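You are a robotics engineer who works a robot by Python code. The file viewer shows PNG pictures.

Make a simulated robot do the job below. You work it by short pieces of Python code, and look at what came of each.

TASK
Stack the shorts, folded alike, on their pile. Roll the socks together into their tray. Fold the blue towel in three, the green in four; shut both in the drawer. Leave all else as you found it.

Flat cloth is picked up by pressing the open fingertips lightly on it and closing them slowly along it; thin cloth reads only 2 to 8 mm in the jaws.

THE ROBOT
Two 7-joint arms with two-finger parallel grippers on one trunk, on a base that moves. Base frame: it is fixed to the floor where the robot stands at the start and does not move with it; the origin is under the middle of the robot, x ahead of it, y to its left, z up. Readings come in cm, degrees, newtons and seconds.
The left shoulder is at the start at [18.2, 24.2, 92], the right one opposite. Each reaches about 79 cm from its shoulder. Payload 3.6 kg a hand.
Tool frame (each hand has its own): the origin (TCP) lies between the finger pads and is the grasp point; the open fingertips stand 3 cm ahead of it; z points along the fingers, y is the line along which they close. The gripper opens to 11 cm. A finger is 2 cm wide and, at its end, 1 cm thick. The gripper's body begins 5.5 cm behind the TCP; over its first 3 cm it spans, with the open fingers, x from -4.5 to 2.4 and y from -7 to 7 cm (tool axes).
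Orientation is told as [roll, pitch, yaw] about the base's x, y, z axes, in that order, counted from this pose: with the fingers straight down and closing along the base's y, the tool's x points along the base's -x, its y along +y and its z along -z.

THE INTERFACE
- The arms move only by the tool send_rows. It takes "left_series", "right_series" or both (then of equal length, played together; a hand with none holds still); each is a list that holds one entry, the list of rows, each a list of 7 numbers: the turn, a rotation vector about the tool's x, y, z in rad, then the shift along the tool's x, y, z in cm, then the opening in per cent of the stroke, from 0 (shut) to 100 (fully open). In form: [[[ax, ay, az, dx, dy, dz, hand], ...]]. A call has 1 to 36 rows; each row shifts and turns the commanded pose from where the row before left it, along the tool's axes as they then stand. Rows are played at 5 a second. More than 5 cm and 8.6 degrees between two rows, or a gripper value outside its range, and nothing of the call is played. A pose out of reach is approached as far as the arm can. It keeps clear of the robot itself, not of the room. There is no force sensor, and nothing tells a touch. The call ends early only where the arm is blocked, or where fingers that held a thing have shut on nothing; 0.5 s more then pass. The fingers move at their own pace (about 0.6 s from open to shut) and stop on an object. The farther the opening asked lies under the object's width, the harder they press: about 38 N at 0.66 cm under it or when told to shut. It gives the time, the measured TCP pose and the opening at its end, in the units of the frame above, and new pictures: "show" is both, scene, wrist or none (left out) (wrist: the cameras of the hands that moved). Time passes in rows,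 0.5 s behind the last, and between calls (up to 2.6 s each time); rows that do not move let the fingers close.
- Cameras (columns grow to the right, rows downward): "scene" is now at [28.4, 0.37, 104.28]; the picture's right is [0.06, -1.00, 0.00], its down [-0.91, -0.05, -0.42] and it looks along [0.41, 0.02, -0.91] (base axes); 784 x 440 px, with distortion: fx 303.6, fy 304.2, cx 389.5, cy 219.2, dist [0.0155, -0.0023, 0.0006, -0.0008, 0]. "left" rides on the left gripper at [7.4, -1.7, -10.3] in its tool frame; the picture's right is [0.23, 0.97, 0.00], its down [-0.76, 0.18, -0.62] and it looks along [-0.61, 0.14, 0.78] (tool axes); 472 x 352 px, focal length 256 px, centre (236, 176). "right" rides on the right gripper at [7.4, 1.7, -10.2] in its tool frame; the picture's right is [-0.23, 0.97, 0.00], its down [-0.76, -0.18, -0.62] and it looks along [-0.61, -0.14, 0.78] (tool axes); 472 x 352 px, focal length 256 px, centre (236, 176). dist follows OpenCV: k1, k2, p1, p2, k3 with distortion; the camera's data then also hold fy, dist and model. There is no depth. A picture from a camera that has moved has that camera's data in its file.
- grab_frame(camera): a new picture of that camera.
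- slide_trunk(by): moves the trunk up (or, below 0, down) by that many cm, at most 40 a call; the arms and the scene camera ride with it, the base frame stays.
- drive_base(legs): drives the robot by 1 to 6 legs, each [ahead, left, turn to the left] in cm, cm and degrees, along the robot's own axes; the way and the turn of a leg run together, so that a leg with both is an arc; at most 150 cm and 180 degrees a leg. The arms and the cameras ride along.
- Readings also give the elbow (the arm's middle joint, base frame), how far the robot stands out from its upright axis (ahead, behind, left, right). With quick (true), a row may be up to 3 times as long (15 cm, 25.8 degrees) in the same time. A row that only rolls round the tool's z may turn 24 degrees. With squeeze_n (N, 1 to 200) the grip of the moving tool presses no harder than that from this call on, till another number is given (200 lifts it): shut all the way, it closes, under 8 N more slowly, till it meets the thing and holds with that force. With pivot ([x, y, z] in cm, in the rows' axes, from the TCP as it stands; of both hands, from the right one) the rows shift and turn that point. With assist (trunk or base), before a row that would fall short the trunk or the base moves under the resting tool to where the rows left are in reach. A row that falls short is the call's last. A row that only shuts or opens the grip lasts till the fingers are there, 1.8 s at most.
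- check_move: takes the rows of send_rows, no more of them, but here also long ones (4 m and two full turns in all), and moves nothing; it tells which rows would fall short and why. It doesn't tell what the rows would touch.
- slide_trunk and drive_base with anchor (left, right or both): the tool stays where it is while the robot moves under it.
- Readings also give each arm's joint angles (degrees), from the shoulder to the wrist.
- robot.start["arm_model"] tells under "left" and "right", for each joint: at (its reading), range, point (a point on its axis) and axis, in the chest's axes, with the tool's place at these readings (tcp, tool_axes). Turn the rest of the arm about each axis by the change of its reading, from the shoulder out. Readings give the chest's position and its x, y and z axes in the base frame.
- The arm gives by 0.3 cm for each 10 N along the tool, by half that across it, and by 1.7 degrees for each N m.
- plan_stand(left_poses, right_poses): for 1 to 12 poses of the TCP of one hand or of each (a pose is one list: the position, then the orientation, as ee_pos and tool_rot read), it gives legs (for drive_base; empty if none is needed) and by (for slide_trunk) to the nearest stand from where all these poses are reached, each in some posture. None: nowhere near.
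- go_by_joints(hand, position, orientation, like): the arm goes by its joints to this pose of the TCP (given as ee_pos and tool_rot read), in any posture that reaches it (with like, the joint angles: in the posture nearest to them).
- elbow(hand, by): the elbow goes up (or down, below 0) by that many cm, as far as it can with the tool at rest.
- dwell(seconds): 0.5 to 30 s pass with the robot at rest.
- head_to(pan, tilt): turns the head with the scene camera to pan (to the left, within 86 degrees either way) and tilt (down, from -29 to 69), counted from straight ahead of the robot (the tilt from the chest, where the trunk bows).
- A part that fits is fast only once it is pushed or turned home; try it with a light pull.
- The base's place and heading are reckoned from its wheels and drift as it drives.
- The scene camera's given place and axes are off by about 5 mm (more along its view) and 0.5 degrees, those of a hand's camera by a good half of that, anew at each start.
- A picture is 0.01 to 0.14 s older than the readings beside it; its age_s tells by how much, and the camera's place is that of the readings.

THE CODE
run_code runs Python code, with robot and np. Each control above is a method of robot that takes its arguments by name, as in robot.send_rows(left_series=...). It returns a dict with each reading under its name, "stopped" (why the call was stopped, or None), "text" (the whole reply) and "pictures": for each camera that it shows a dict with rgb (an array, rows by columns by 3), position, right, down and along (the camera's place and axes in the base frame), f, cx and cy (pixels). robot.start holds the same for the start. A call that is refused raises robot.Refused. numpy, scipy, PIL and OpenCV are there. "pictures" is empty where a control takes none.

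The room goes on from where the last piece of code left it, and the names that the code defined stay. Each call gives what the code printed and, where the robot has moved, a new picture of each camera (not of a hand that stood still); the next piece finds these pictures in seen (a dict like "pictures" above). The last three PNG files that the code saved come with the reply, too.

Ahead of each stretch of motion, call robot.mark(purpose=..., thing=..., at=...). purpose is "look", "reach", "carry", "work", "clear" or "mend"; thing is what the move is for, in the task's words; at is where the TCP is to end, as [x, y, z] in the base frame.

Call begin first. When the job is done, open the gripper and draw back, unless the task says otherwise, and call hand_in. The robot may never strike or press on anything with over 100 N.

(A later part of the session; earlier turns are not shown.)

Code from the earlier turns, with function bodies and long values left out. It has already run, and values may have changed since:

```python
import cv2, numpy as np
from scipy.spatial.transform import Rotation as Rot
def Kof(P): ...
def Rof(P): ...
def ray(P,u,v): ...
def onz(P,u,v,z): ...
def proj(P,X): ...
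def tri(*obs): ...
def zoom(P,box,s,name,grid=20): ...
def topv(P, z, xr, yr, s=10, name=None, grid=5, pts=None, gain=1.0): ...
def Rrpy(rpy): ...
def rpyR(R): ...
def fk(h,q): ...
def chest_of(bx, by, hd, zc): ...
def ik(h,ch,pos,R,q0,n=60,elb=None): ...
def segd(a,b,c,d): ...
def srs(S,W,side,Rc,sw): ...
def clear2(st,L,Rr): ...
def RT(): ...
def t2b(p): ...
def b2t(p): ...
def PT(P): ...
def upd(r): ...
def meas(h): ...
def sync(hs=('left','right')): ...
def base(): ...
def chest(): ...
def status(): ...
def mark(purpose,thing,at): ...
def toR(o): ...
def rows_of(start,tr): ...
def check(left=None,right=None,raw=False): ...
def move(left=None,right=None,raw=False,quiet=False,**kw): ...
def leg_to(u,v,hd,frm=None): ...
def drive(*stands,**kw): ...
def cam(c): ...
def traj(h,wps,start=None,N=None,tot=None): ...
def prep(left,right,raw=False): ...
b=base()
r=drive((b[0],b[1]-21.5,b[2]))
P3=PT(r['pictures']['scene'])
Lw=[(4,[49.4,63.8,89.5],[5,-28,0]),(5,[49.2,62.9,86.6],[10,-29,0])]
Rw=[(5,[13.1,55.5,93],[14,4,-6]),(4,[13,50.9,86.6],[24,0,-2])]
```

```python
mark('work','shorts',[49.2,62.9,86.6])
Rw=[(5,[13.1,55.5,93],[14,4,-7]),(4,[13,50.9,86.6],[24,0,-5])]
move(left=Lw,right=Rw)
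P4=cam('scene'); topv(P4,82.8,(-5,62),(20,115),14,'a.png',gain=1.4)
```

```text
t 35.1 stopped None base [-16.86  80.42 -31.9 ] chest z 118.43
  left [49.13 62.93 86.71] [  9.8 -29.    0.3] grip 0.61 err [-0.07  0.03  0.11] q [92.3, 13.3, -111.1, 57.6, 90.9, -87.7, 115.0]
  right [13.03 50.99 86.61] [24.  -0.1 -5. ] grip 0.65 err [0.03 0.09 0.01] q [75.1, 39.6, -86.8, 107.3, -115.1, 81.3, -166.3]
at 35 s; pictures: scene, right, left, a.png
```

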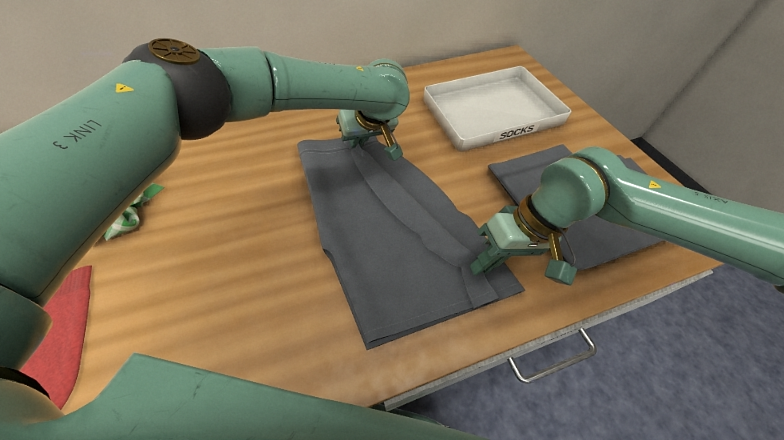

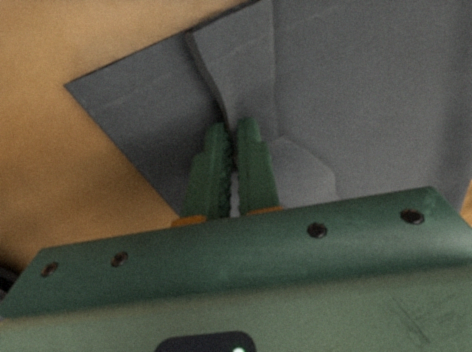

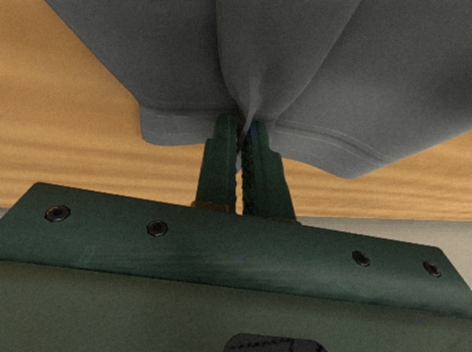

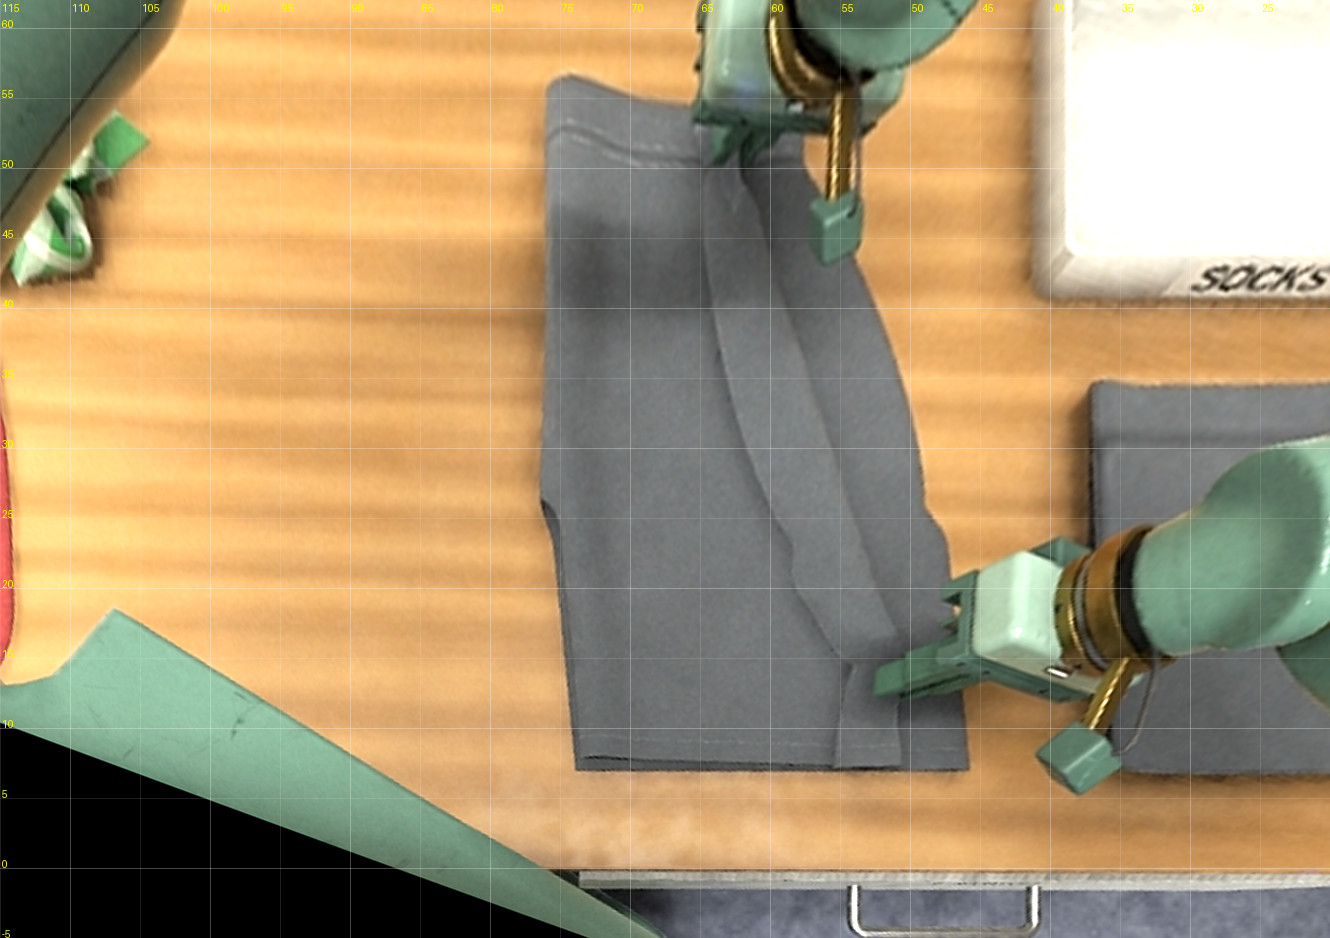

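```python
mark('work','shorts',[49.2,54.7,86.5])
move(left=[(4,[49.2,62.8,86.9],[-6,-29,0],27),(1,[49.2,62.7,86.5],[-8,-29,0]),(4,[49.2,58.7,86.5])],
     right=[(4,[13,52,86.9],[-5,0,-5],27),(1,[13,52,86.55],[-8,0,-5]),(4,[13,48,86.55])])
P4=cam('scene'); topv(P4,82.8,(-5,62),(20,115),14,'a.png',gain=1.4)
```

```text
t 37.3 stopped None base [-16.86  80.42 -31.9 ] chest z 118.3
  left [49.14 58.79 86.5 ] [ -7.8 -29.1  -0. ] grip 3.02 err [-0.06  0.09  0.  ] q [91.5, 17.7, -108.1, 63.4, 80.1, -68.0, 109.0]
  right [13.01 48.1  86.62] [-7.9  0.2 -4.9] grip 2.95 err [0.01 0.1  0.07] q [93.0, 28.4, -107.2, 110.8, -135.3, 96.1, -150.1]
at 37 s; pictures: scene, right, left, a.png
```

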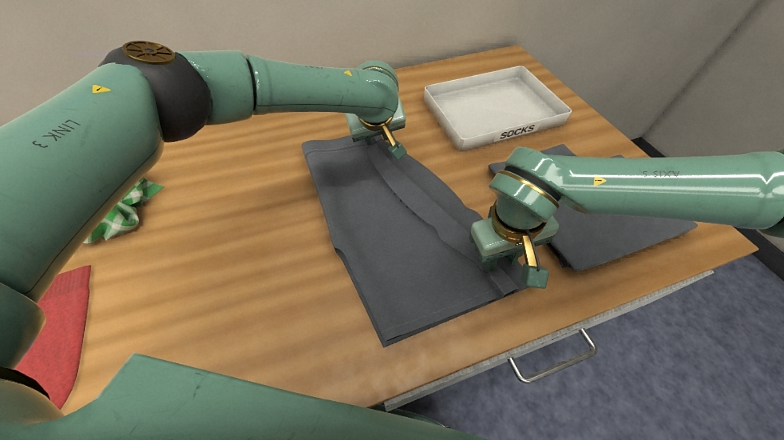

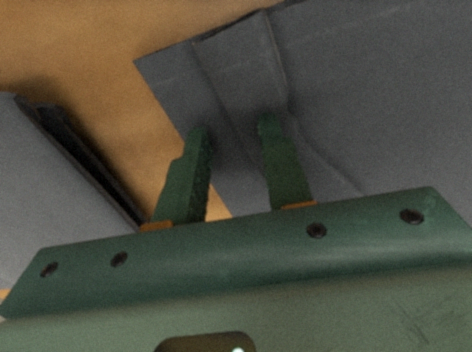

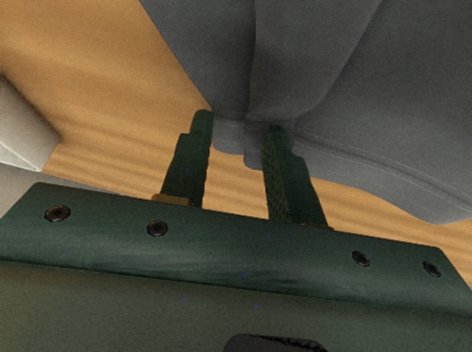

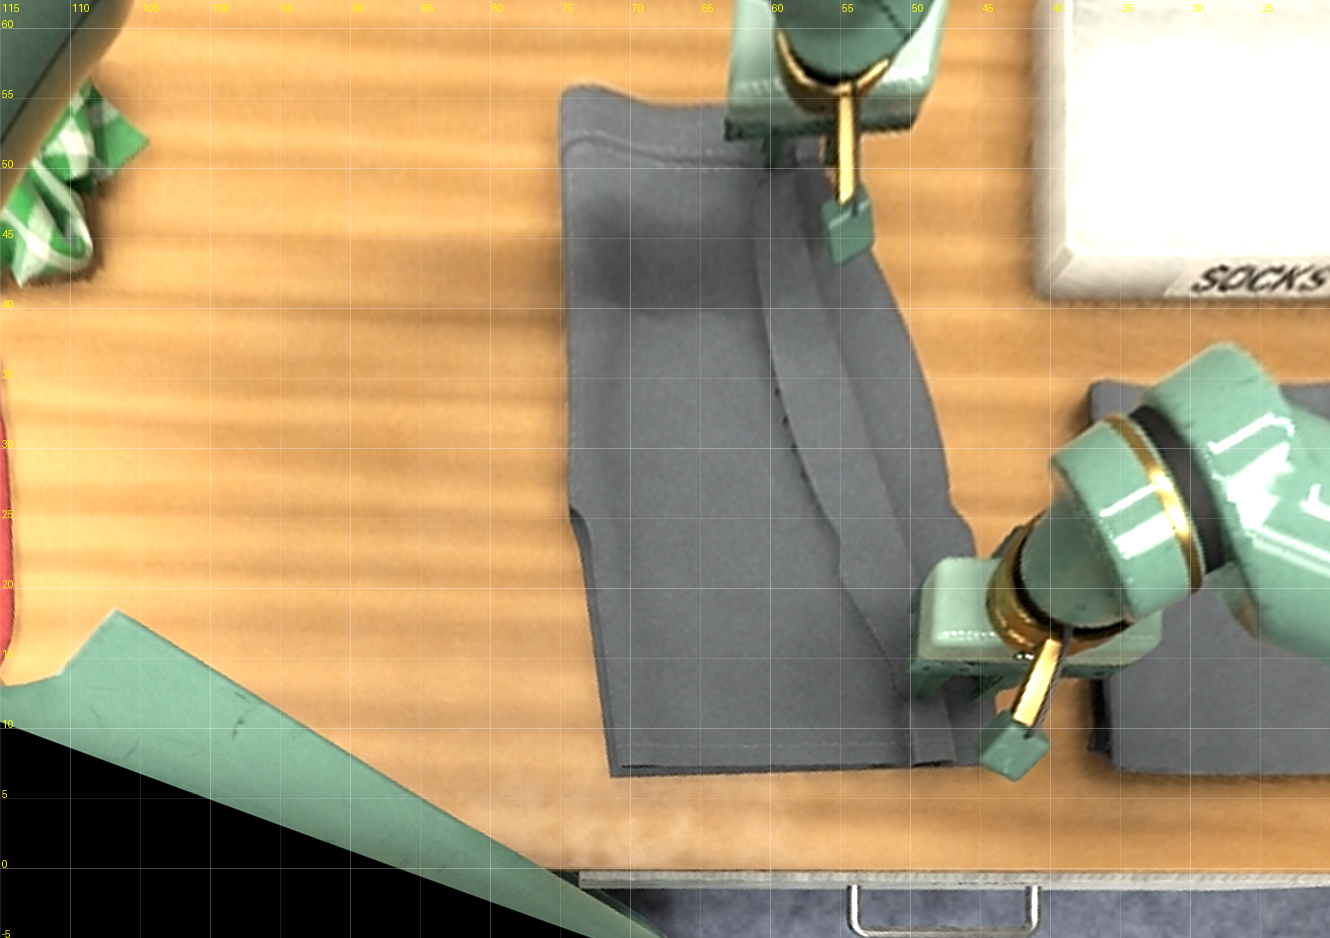

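```python
move(left=[(1,[49.2,58.4,86.55]),(5,[49.0,53,86.5])],
     right=[(1,[13,47.8,86.68]),(5,[13,42.3,86.65])])
P4=cam('scene'); topv(P4,82.8,(-5,62),(20,115),14,'a.png',gain=1.4)
```

```text
t 39.1 stopped None base [-16.86  80.42 -31.9 ] chest z 118.31
  left [48.88 53.06 86.55] [ -7.8 -29.    0. ] grip 3.02 err [-0.12  0.06  0.05] q [88.4, 4.7, -104.5, 43.6, 83.3, -67.6, 100.5]
  right [12.98 42.32 86.69] [-7.9  0.2 -4.9] grip 2.95 err [-0.02  0.02  0.04] q [94.6, 35.2, -108.4, 107.9, -132.9, 92.6, -158.1]
at 39 s; pictures: scene, right, left, a.png
```

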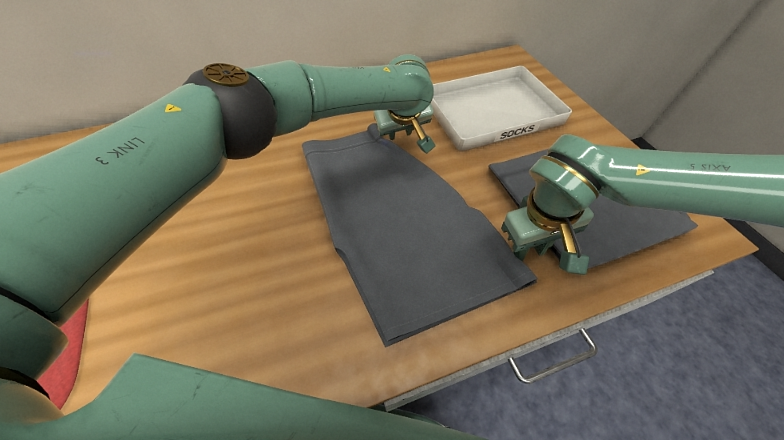

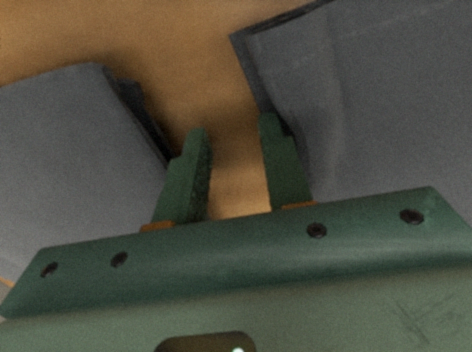

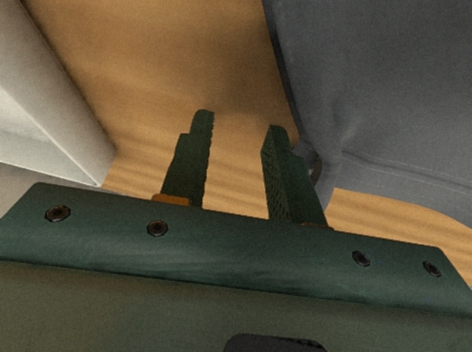

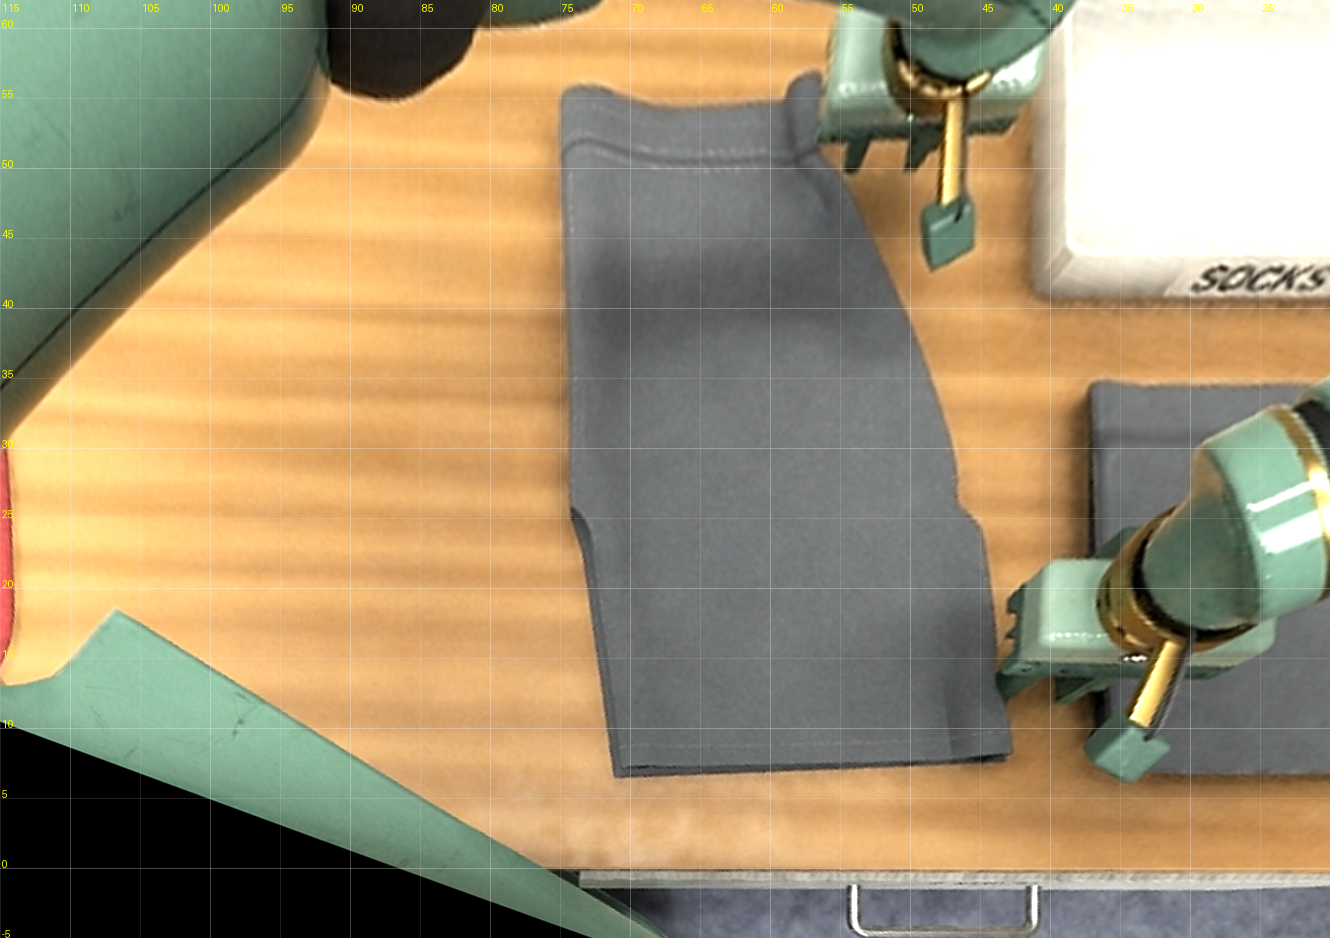

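```python
def via(stand,wps):
    # waypoints meant for another stand, as poses that lie the same to the robot now
    b=base(); Rz=Rot.from_euler('z',b[2]-stand[2],degrees=True).as_matrix(); out=[]
    for w in wps:
        w=list(w)+[None]*(4-len(w))
        p=None if w[1] is None else Rz@(np.array(w[1],float)-[stand[0],stand[1],0])+[b[0],b[1],0]
        R=None if w[2] is None else Rz@toR(w[2])
        out.append((w[0],p,R,w[3]))
    return out
def ori(tilt,yaw,roll=0):
    # yaw about the upright first, then lean the fingers away from the robot by tilt and to the left by roll
    return Rot.from_euler('x',roll,degrees=True).as_matrix()@Rot.from_euler('y',-tilt,degrees=True).as_matrix()@Rrpy([0,0,yaw])
def seq(v0,v1):
    return [(10,[27.2,v0,95],ori(0,-90),55),(2,[27.2,v0,86]),(5,[28,v0-3,114],ori(10,-90)),(6,[32,v1,114],ori(20,-90)),(8,[8,v1,89],ori(40,-90)),(2,[3,v1,95])]
for st in [(-27,44,0),(-29,46,0),(-27,48,-5),(-30,44,0)]:
    print(st); check(left=via(st,seq(71.5,33.9)),right=via(st,seq(49.5,11.9)))
```

```text
(-27, 44, 0)
left rows 57 max step 4.81 max turn 7.1
right rows 57 max step 4.81 max turn 6.8
left hand would fall short: row 34, 35, 36 (row 34: the arm would meet the robot's body; short by 1.0 cm and 1.0 degrees; the last pose is in reach with the trunk moved by 15.0 cm; with assist the robot looks for a place from which the rows are in reach)
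right hand would fall short: row 32, 33, 34, 35, 36 (row 32: joint 5 at its end (1 is at the shoulder); short by 2.0 cm and 1.0 degrees; the last pose is in reach with the trunk moved by 15.0 cm; with assist the robot looks for a place from which the rows are in reach)
(-29, 46, 0)
left rows 57 max step 4.81 max turn 7.1
right rows 57 max step 4.81 max turn 6.8
left hand would fall short: row 24, 25, 26, 36 (row 24: joint 2 at its end (1 is at the shoulder); short by 0.6 cm and 0.0 degrees; the last pose is in reach with the trunk moved by 10.0 cm; with assist the robot looks for a place from which the rows are in reach)
right hand would fall short: row 33, 34, 35, 36 (row 33: joint 5 at its end (1 is at the shoulder); short by 2.4 cm and 2.0 degrees; the last pose is in reach with the trunk moved by 10.0 cm; with assist the robot looks for a place from which the rows are in reach)
(-27, 48, -5)
left rows 57 max step 4.81 max turn 6.8
right rows 57 max step 4.81 max turn 6.5
left hand would fall short: row 35, 36 (row 35: the arm would meet the robot's body; short by 0.4 cm and 0.0 degrees; the last pose is in reach with the trunk moved by 10.0 cm; with assist the robot looks for a place from which the rows are in reach)
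right hand would fall short: row 33, 34, 35, 36 (row 33: joint 5 at its end (1 is at the shoulder); short by 1.7 cm and 1.0 degrees; the last pose is in reach with the trunk moved by 10.0 cm; with assist the robot looks for a place from which the rows are in reach)
(-30, 44, 0)
left rows 57 max step 4.81 max turn 7.1
right rows 57 max step 4.81 max turn 6.8
left hand would fall short: row 25, 36 (row 25: joint 2 at its end (1 is at the shoulder); short by 2.1 cm and 1.0 degrees; the last pose is in reach with the trunk moved by 10.0 cm; with assist the robot looks for a place from which the rows are in reach)
right hand would fall short: row 32, 33, 34, 35, 36 (row 32: joint 5 at its end (1 is at the shoulder); short by 0.8 cm and 1.0 degrees; the last pose is in reach with the trunk moved by 10.0 cm; with assist the robot looks for a place from which the rows are in reach)
at 39 s; pictures: scene
```

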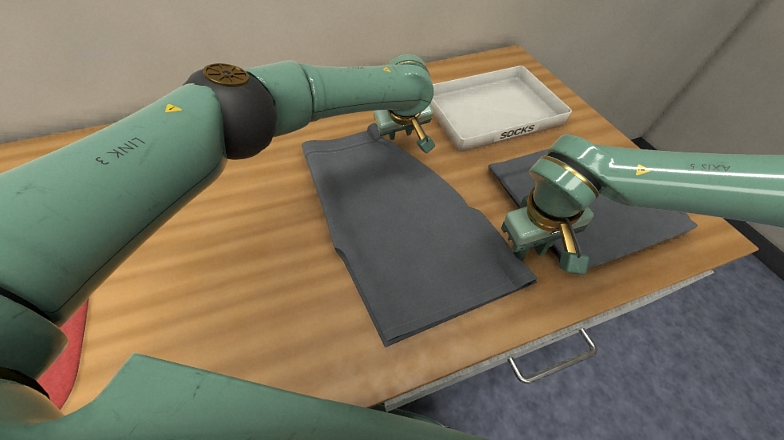

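```python
def seqA(v0): return [(10,[27.2,v0,95],ori(0,-90),55),(2,[27.2,v0,86]),(5,[33,v0,113],ori(18,-90))]
def seqB(v1): return [(2,[31,v1,114],ori(20,-90)),(8,[8,v1,89],ori(40,-90)),(2,[4,v1,95])]
for sa,sb in [((-25,57,0),(-34,22,0)),((-27,57,0),(-32,22,0))]:
    print(sa,sb); check(left=via(sa,seqA(71.5))+via(sb,seqB(33.9)),right=via(sa,seqA(49.5))+via(sb,seqB(11.9)))
```

```text
(-25, 57, 0) (-34, 22, 0)
left rows 48 max step 4.79 max turn 7.4
right rows 48 max step 4.79 max turn 7.1
left hand would fall short: row 36 (row 36: joint 4 at its end (1 is at the shoulder); short by 0.8 cm and 0.0 degrees; the last pose is in reach with the trunk moved by 5.0 cm; with assist the robot looks for a place from which the rows are in reach)
right hand would fall short: row 34 (row 34: joint 3, 5 at its end (1 is at the shoulder); short by 1.3 cm and 1.0 degrees; another posture of the arm reaches the last pose; with assist the robot looks for a place from which the rows are in reach)
(-27, 57, 0) (-32, 22, 0)
left rows 48 max step 4.8 max turn 7.4
right rows 48 max step 4.8 max turn 7.1
left hand would fall short: row 36 (row 36: joint 4 at its end (1 is at the shoulder); short by 2.9 cm and 0.0 degrees; the last pose is in reach with the trunk moved by 5.0 cm; with assist the robot looks for a place from which the rows are in reach)
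right hand would fall short: row 33, 34, 36 (row 33: joint 3, 5 at its end (1 is at the shoulder); short by 0.6 cm and 1.0 degrees; the last pose is in reach with the trunk moved by 5.0 cm; with assist the robot looks for a place from which the rows are in reach)
at 39 s; pictures: scene
```

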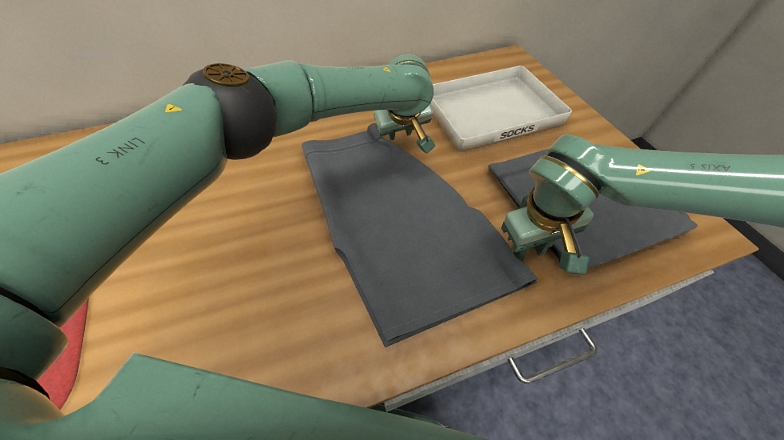

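```python
def seqA(v0): return [(10,[27.2,v0,95],ori(0,-90),55),(2,[27.2,v0,86]),(5,[38,v0,113],ori(28,-90))]
def seqB(v1): return [(2,[31,v1,114],ori(30,-90)),(8,[8,v1,89],ori(38,-90)),(2,[4,v1,95])]
for sa,sb in [((-26,57,0),(-38,20,0)),((-26,57,0),(-38,25,0))]:
    print(sa,sb); check(left=via(sa,seqA(71.5))+via(sb,seqB(33.9)),right=via(sa,seqA(49.5))+via(sb,seqB(11.9)))
```

```text
(-26, 57, 0) (-38, 20, 0)
left rows 50 max step 4.8 max turn 7.1
right rows 50 max step 4.8 max turn 6.8
every row is in reach
(-26, 57, 0) (-38, 25, 0)
left rows 50 max step 4.83 max turn 7.1
right rows 50 max step 4.83 max turn 6.8
every row is in reach
at 39 s; pictures: scene
```

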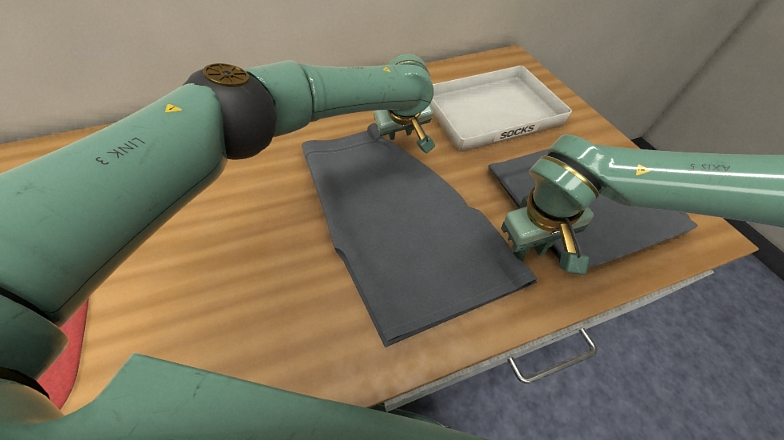

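```python
sa=(-26,57,0)
mark('reach','shorts',[27.2,71.5,86])
move(left=[(2,[48.3,53.3,90])]+via(sa,[(11,[27.2,71.5,94],ori(0,-90),55)]),right=[(2,[13.5,42.5,91])]+via(sa,[(11,[27.2,49.5,94],ori(0,-90),55)]))
r=upd(robot.head_to(pan=0,tilt=52))
r=drive(sa)
P5=PT(r['pictures']['scene']); topv(P5,82.8,(-5,62),(0,95),14,'a.png',gain=1.4)
```

```text
t 44.1 stopped None base [-16.86  80.42 -31.9 ] chest z 118.38
  left [35.93 64.67 94.07] [   0.1    0.  -122. ] grip 6.01 err [-0.03  0.05  0.07] q [96.8, 29.9, -96.4, 88.6, 119.0, -99.4, -0.9]
  right [24.26 45.96 94.04] [  -0.3    0.2 -121.9] grip 6.05 err [-0.08  0.02  0.04] q [87.7, 19.8, -83.1, 83.0, -136.8, 112.1, -64.0]
t 47.6 stopped None base [-25.95  56.33  -1.5 ] chest z 118.37
  left [27.29 69.4  94.08] [  0.    0.  -91.5] grip 6.01 err [0. 0. 0.] q [96.8, 29.9, -96.3, 88.6, 119.0, -99.4, -0.8]
  right [26.63 47.38 94.06] [  0.1   0.1 -91.5] grip 6.05 err [0. 0. 0.] q [87.8, 19.9, -83.2, 83.4, -137.2, 112.0, -63.5]
at 48 s; pictures: scene, right, left, a.png
```

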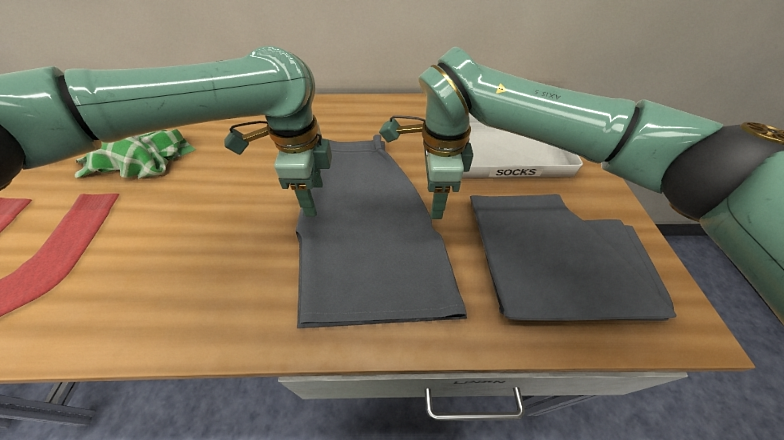

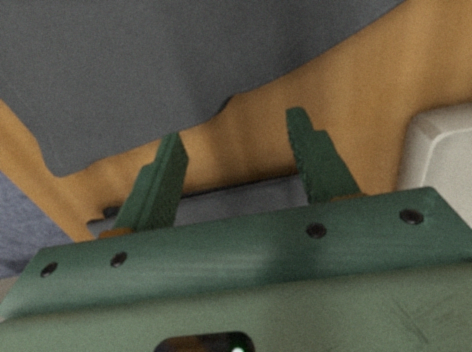

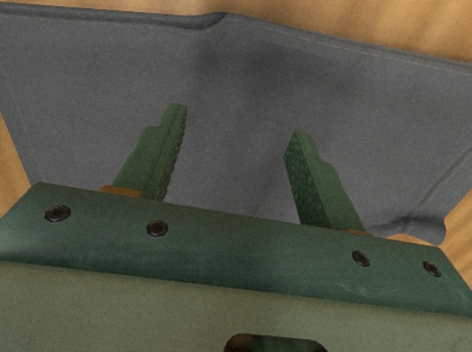

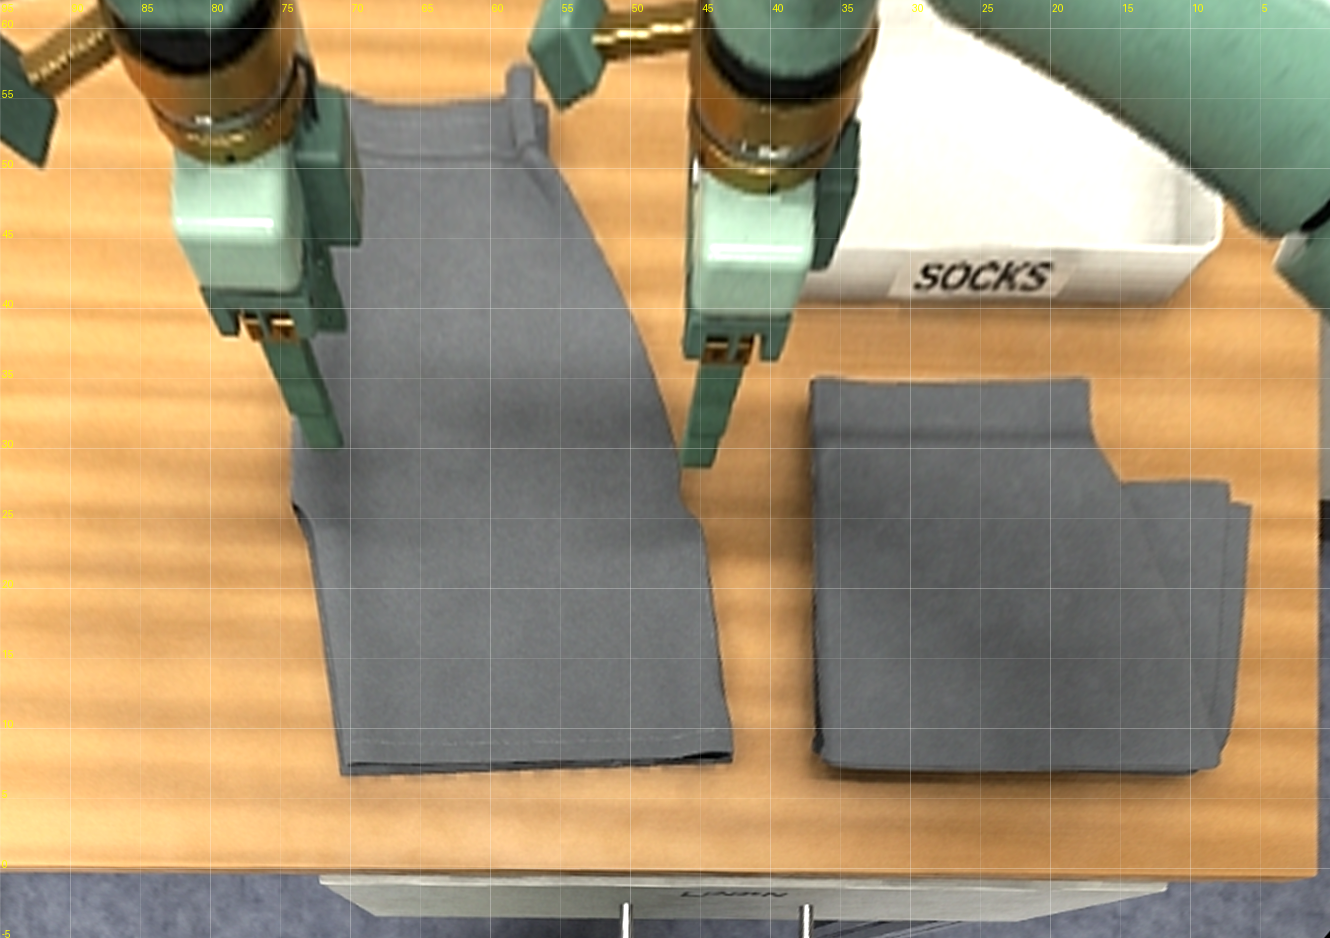

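```python
mark('reach','shorts',[27.2,70.8,85.9])
move(left=[(4,[27.2,70.8,87],ori(0,-89)),(2,[27.2,70.8,85.6]),(1,[27.2,70.8,85.58]),(8,[27.2,70.8,85.62],None,0)],
     right=[(4,[27.7,49.6,87],ori(0,-89)),(2,[27.7,49.6,85.6]),(1,[27.7,49.6,85.58]),(8,[27.7,49.6,85.62],None,0)])
```

```text
t 56.3 stopped None base [-25.94  56.37  -1.5 ] chest z 118.38
  left [27.18 70.8  85.73] [  0.2  -0.  -89.1] grip 0.36 err [-0.02 -0.    0.11] q [86.9, 30.0, -97.0, 84.6, 107.7, -91.0, -4.4]
  right [27.68 49.76 86.23] [  0.5   0.3 -88.8] grip 0.86 err [-0.02  0.16  0.61] q [80.4, 13.6, -85.5, 72.8, -138.7, 101.7, -64.8]
at 56 s; pictures: scene, right, left
```

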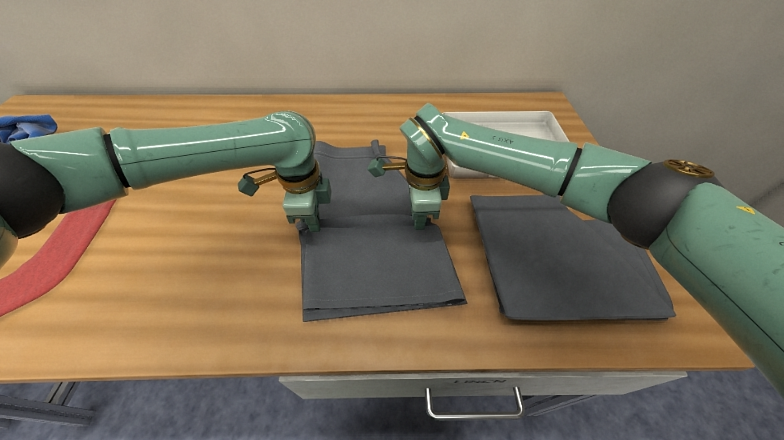

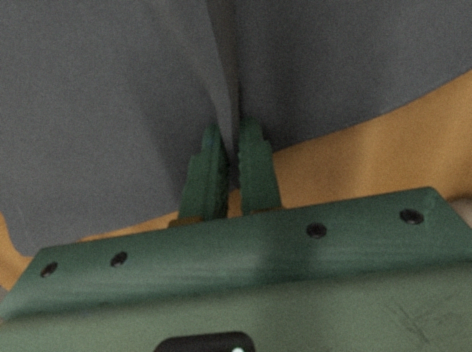

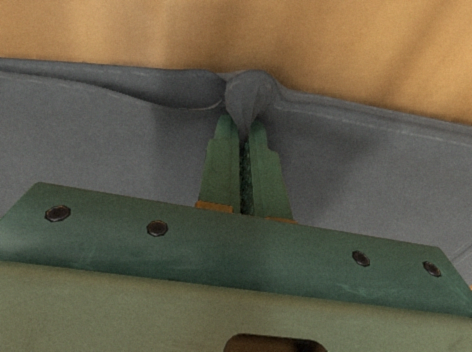

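```python
mark('carry','shorts',[33,70.8,113])
move(left=[(5,[28,70.8,94],ori(5,-89))],right=[(5,[28.5,49.6,94],ori(5,-89))])
P=cam('scene'); zoom(P,(250,110,520,350),5,'a.png')
```

```text
t 57.9 stopped None base [-25.94  56.37  -1.5 ] chest z 118.37
  left [28.06 70.84 93.99] [  5.1   0.1 -89.1] grip 0.36 err [ 0.06  0.04 -0.01] q [96.0, 33.1, -95.4, 92.2, 112.3, -97.0, 1.8]
  right [28.56 49.65 94.03] [  4.8  -0.1 -89. ] grip 0.79 err [0.06 0.05 0.03] q [88.4, 16.0, -84.1, 80.0, -139.2, 108.1, -63.5]
at 58 s; pictures: scene, right, left, a.png
```

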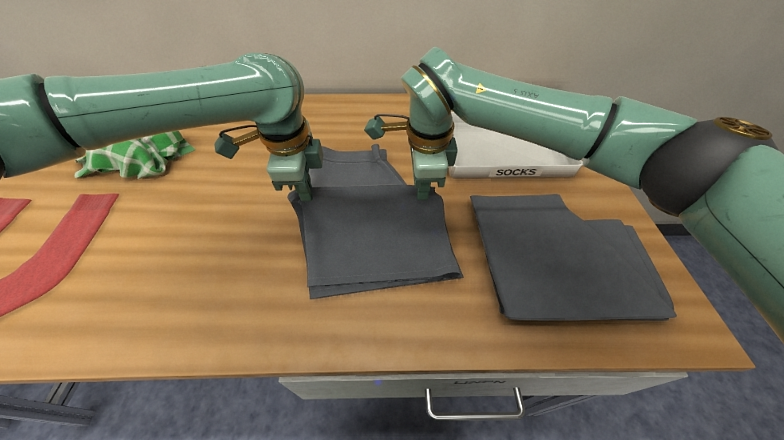

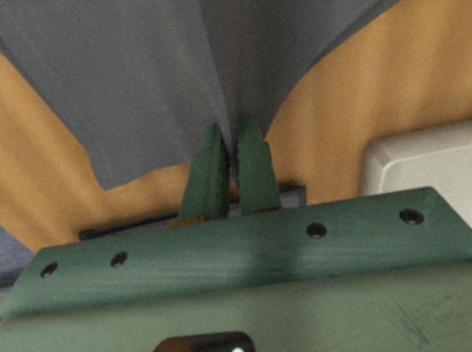

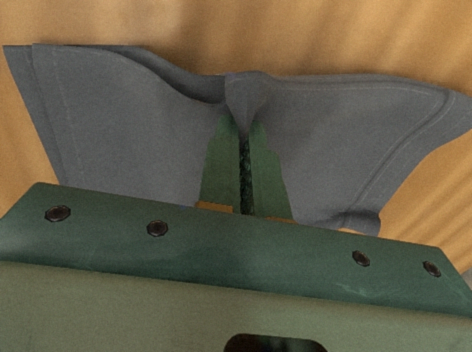

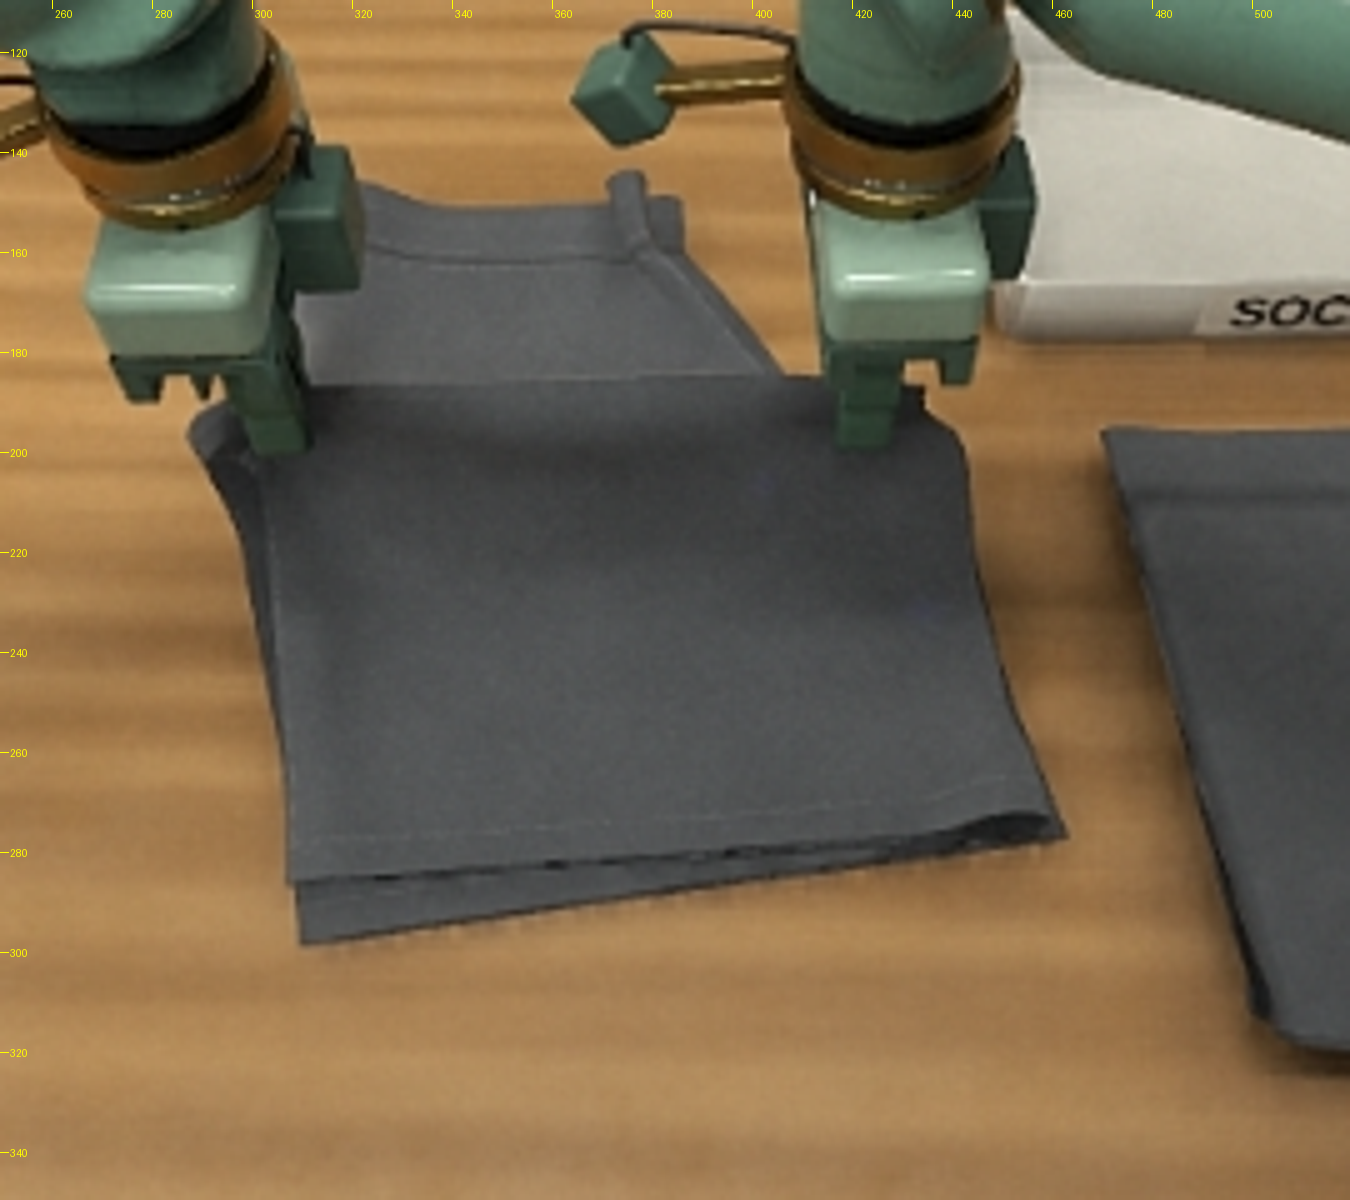

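```python
move(left=[(9,[37.5,70.8,114],ori(26,-89))],right=[(9,[38,49.6,114],ori(26,-89))])
P=cam('scene'); zoom(P,(230,40,530,300),4,'a.png')
```

```text
t 60.5 stopped None base [-25.94  56.37  -1.5 ] chest z 118.31
  left [ 37.5   70.84 113.93] [ 26.2  -0.5 -89.2] grip 0.36 err [-0.    0.04 -0.07] q [113.1, 28.2, -88.6, 79.4, 111.8, -101.8, -4.8]
  right [ 38.01  49.7  113.96] [ 26.1  -0.6 -88.9] grip 0.79 err [ 0.01  0.1  -0.04] q [108.6, 10.4, -80.8, 65.4, -141.0, 107.3, -72.8]
at 61 s; pictures: scene, right, left, a.png
```

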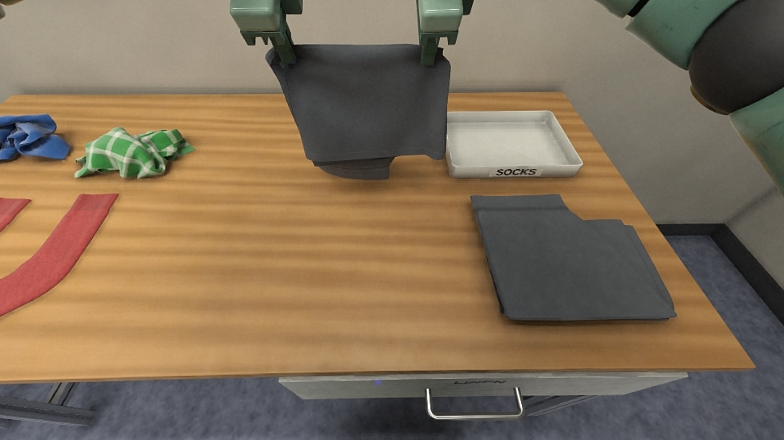

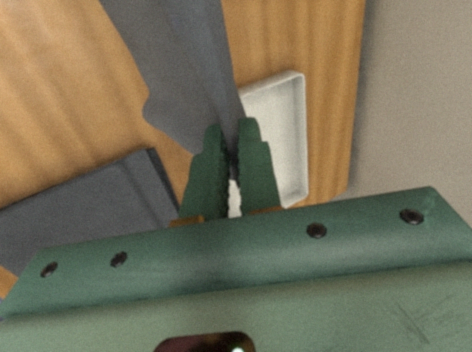

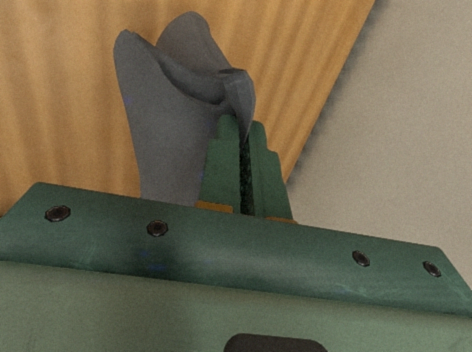

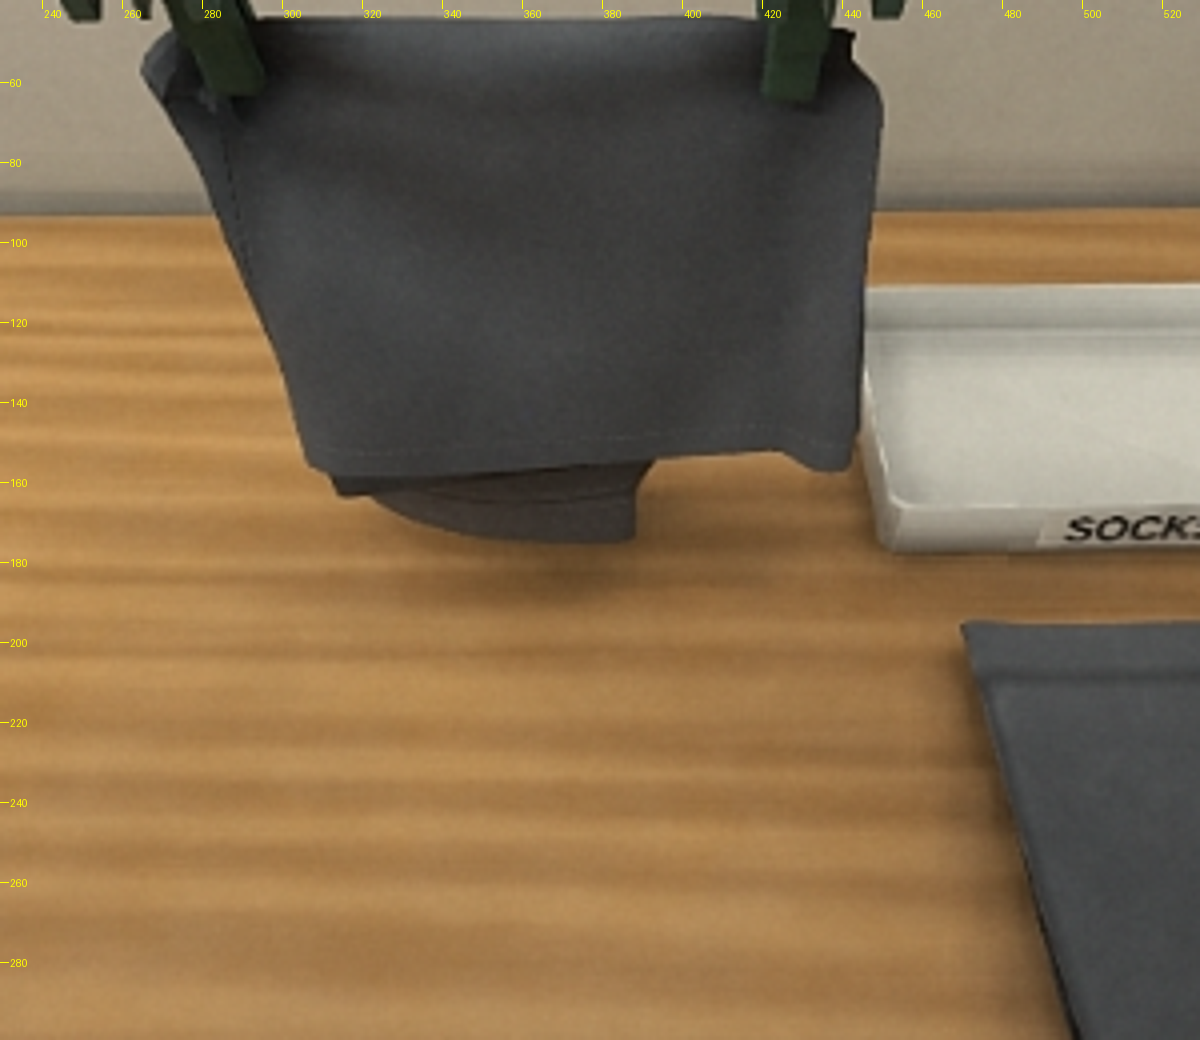

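```python
mark('carry','shorts',[8,33.5,89])
r=upd(robot.slide_trunk(by=4)); sync(); status()
def seqB(v1): return [(3,[34,v1,114.5],ori(30,-89)),(8,[8,v1,89],ori(40,-89)),(2,[4,v1,95])]
for sb in [(-33,20,0),(-35,20,0)]:
    print(sb); check(left=via(sb,seqB(33.3)),right=via(sb,seqB(12.1)))
```

```text
t 62.1 stopped None base [-25.94  56.37  -1.5 ] chest z 122.35
  left [ 37.53  70.85 117.85] [ 26.1  -0.4 -89.2] grip 0.36 err [0. 0. 0.] q [104.1, 25.8, -77.5, 75.4, 107.6, -109.5, -4.9]
  right [ 38.06  49.71 117.93] [ 25.9  -0.6 -89. ] grip 0.79 err [0. 0. 0.] q [116.2, 8.6, -99.5, 60.7, -117.8, 92.4, -67.2]
(-33, 20, 0)
left rows 17 max step 4.68 max turn 1.1
right rows 17 max step 4.68 max turn 1.1
right hand would fall short: row 14 (row 14: joint 3, 5 at its end (1 is at the shoulder); short by 1.0 cm and 1.0 degrees; another posture of the arm reaches the last pose; with assist the robot looks for a place from which the rows are in reach)
(-35, 20, 0)
left rows 17 max step 4.68 max turn 1.1
right rows 17 max step 4.68 max turn 1.1
right hand would fall short: row 15 (row 15: joint 3, 5 at its end (1 is at the shoulder); short by 1.9 cm and 1.0 degrees; another posture of the arm reaches the last pose; with assist the robot looks for a place from which the rows are in reach)
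at 62 s; pictures: scene, right, left
```

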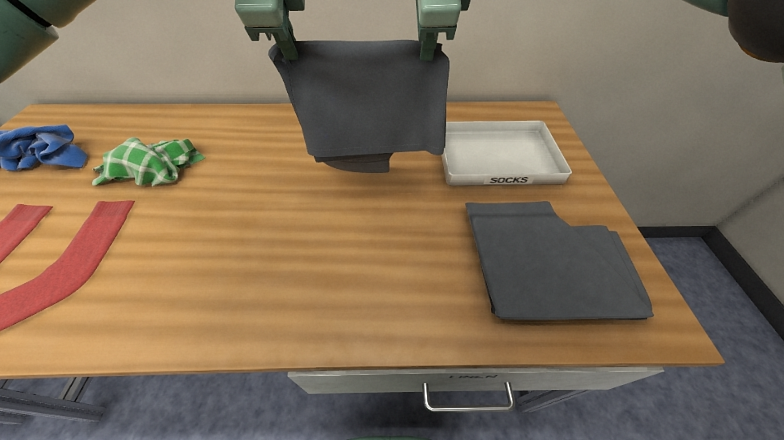

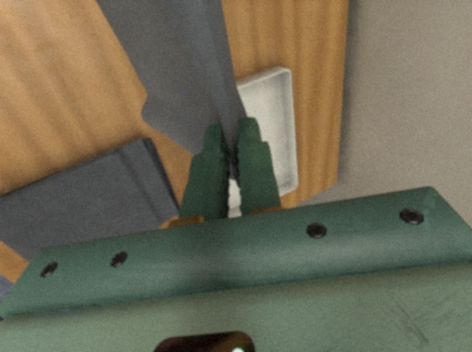

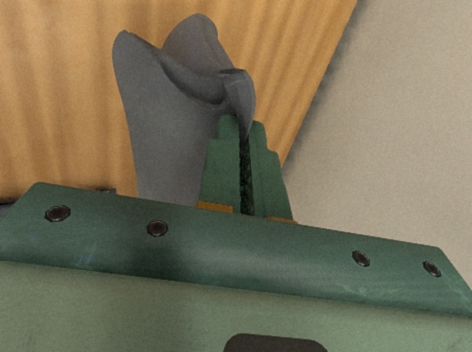

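```python
for sb,tl in [((-35,25,0),40),((-35,28,0),40),((-36,25,0),35),((-37,25,0),40),((-35,25,0),30)]:
    def seqB(v1): return [(3,[33.5,v1,114.5],ori(30,-89)),(8,[8,v1,89],ori(tl,-89)),(2,[4,v1,95])]
    print(sb,tl); check(left=via(sb,seqB(33.3)),right=via(sb,seqB(12.1)))
```

```text
(-35, 25, 0) 40
left rows 17 max step 4.63 max turn 1.1
right rows 17 max step 4.63 max turn 1.1
right hand would fall short: row 13, 14, 15 (row 13: joint 3, 5 at its end (1 is at the shoulder); short by 1.3 cm and 1.0 degrees; another posture of the arm reaches the last pose; with assist the robot looks for a place from which the rows are in reach)
(-35, 28, 0) 40
left rows 17 max step 4.63 max turn 1.1
right rows 17 max step 4.63 max turn 1.1
right hand would fall short: row 13, 14, 15 (row 13: joint 3, 5 at its end (1 is at the shoulder); short by 3.1 cm and 1.0 degrees; another posture of the arm reaches the last pose; with assist the robot looks for a place from which the rows are in reach)
(-36, 25, 0) 35
left rows 17 max step 4.63 max turn 1.1
right rows 17 max step 4.63 max turn 1.1
right hand would fall short: row 15 (row 15: joint 3, 5 at its end (1 is at the shoulder); short by 1.9 cm and 1.0 degrees; another posture of the arm reaches the last pose; with assist the robot looks for a place from which the rows are in reach)
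(-37, 25, 0) 40
left rows 17 max step 4.63 max turn 1.1
right rows 17 max step 4.63 max turn 1.1
right hand would fall short: row 14, 15 (row 14: joint 3, 5 at its end (1 is at the shoulder); short by 2.7 cm and 2.0 degrees; another posture of the arm reaches the last pose; with assist the robot looks for a place from which the rows are in reach)
(-35, 25, 0) 30
left rows 17 max step 4.63 max turn 1.1
right rows 17 max step 4.63 max turn 1.1
every row is in reach
at 65 s; pictures: scene
```

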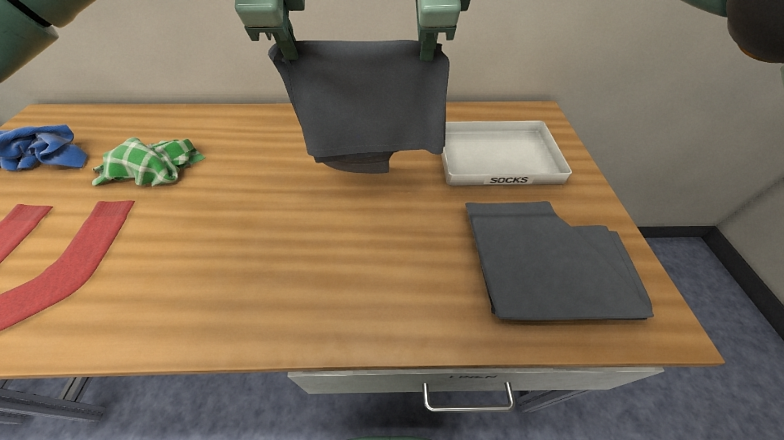

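```python
r=drive((-34.5,18.5,-1.5))
P6=PT(r['pictures']['scene']); topv(P6,84.9,(-5,45),(-5,50),18,'a.png',gain=1.4)
```

```text
t 68.1 stopped None base [-34.36  18.21  -1.3 ] chest z 122.36
  left [ 29.04  32.67 117.95] [ 26.2  -0.4 -89.1] grip 0.36 err [0. 0. 0.] q [104.1, 25.8, -77.5, 75.3, 107.6, -109.5, -4.9]
  right [ 29.63  11.54 117.94] [ 26.   -0.6 -88.9] grip 0.79 err [0. 0. 0.] q [116.1, 8.5, -99.4, 60.6, -117.9, 92.4, -67.3]
at 68 s; pictures: scene, right, left, a.png
```

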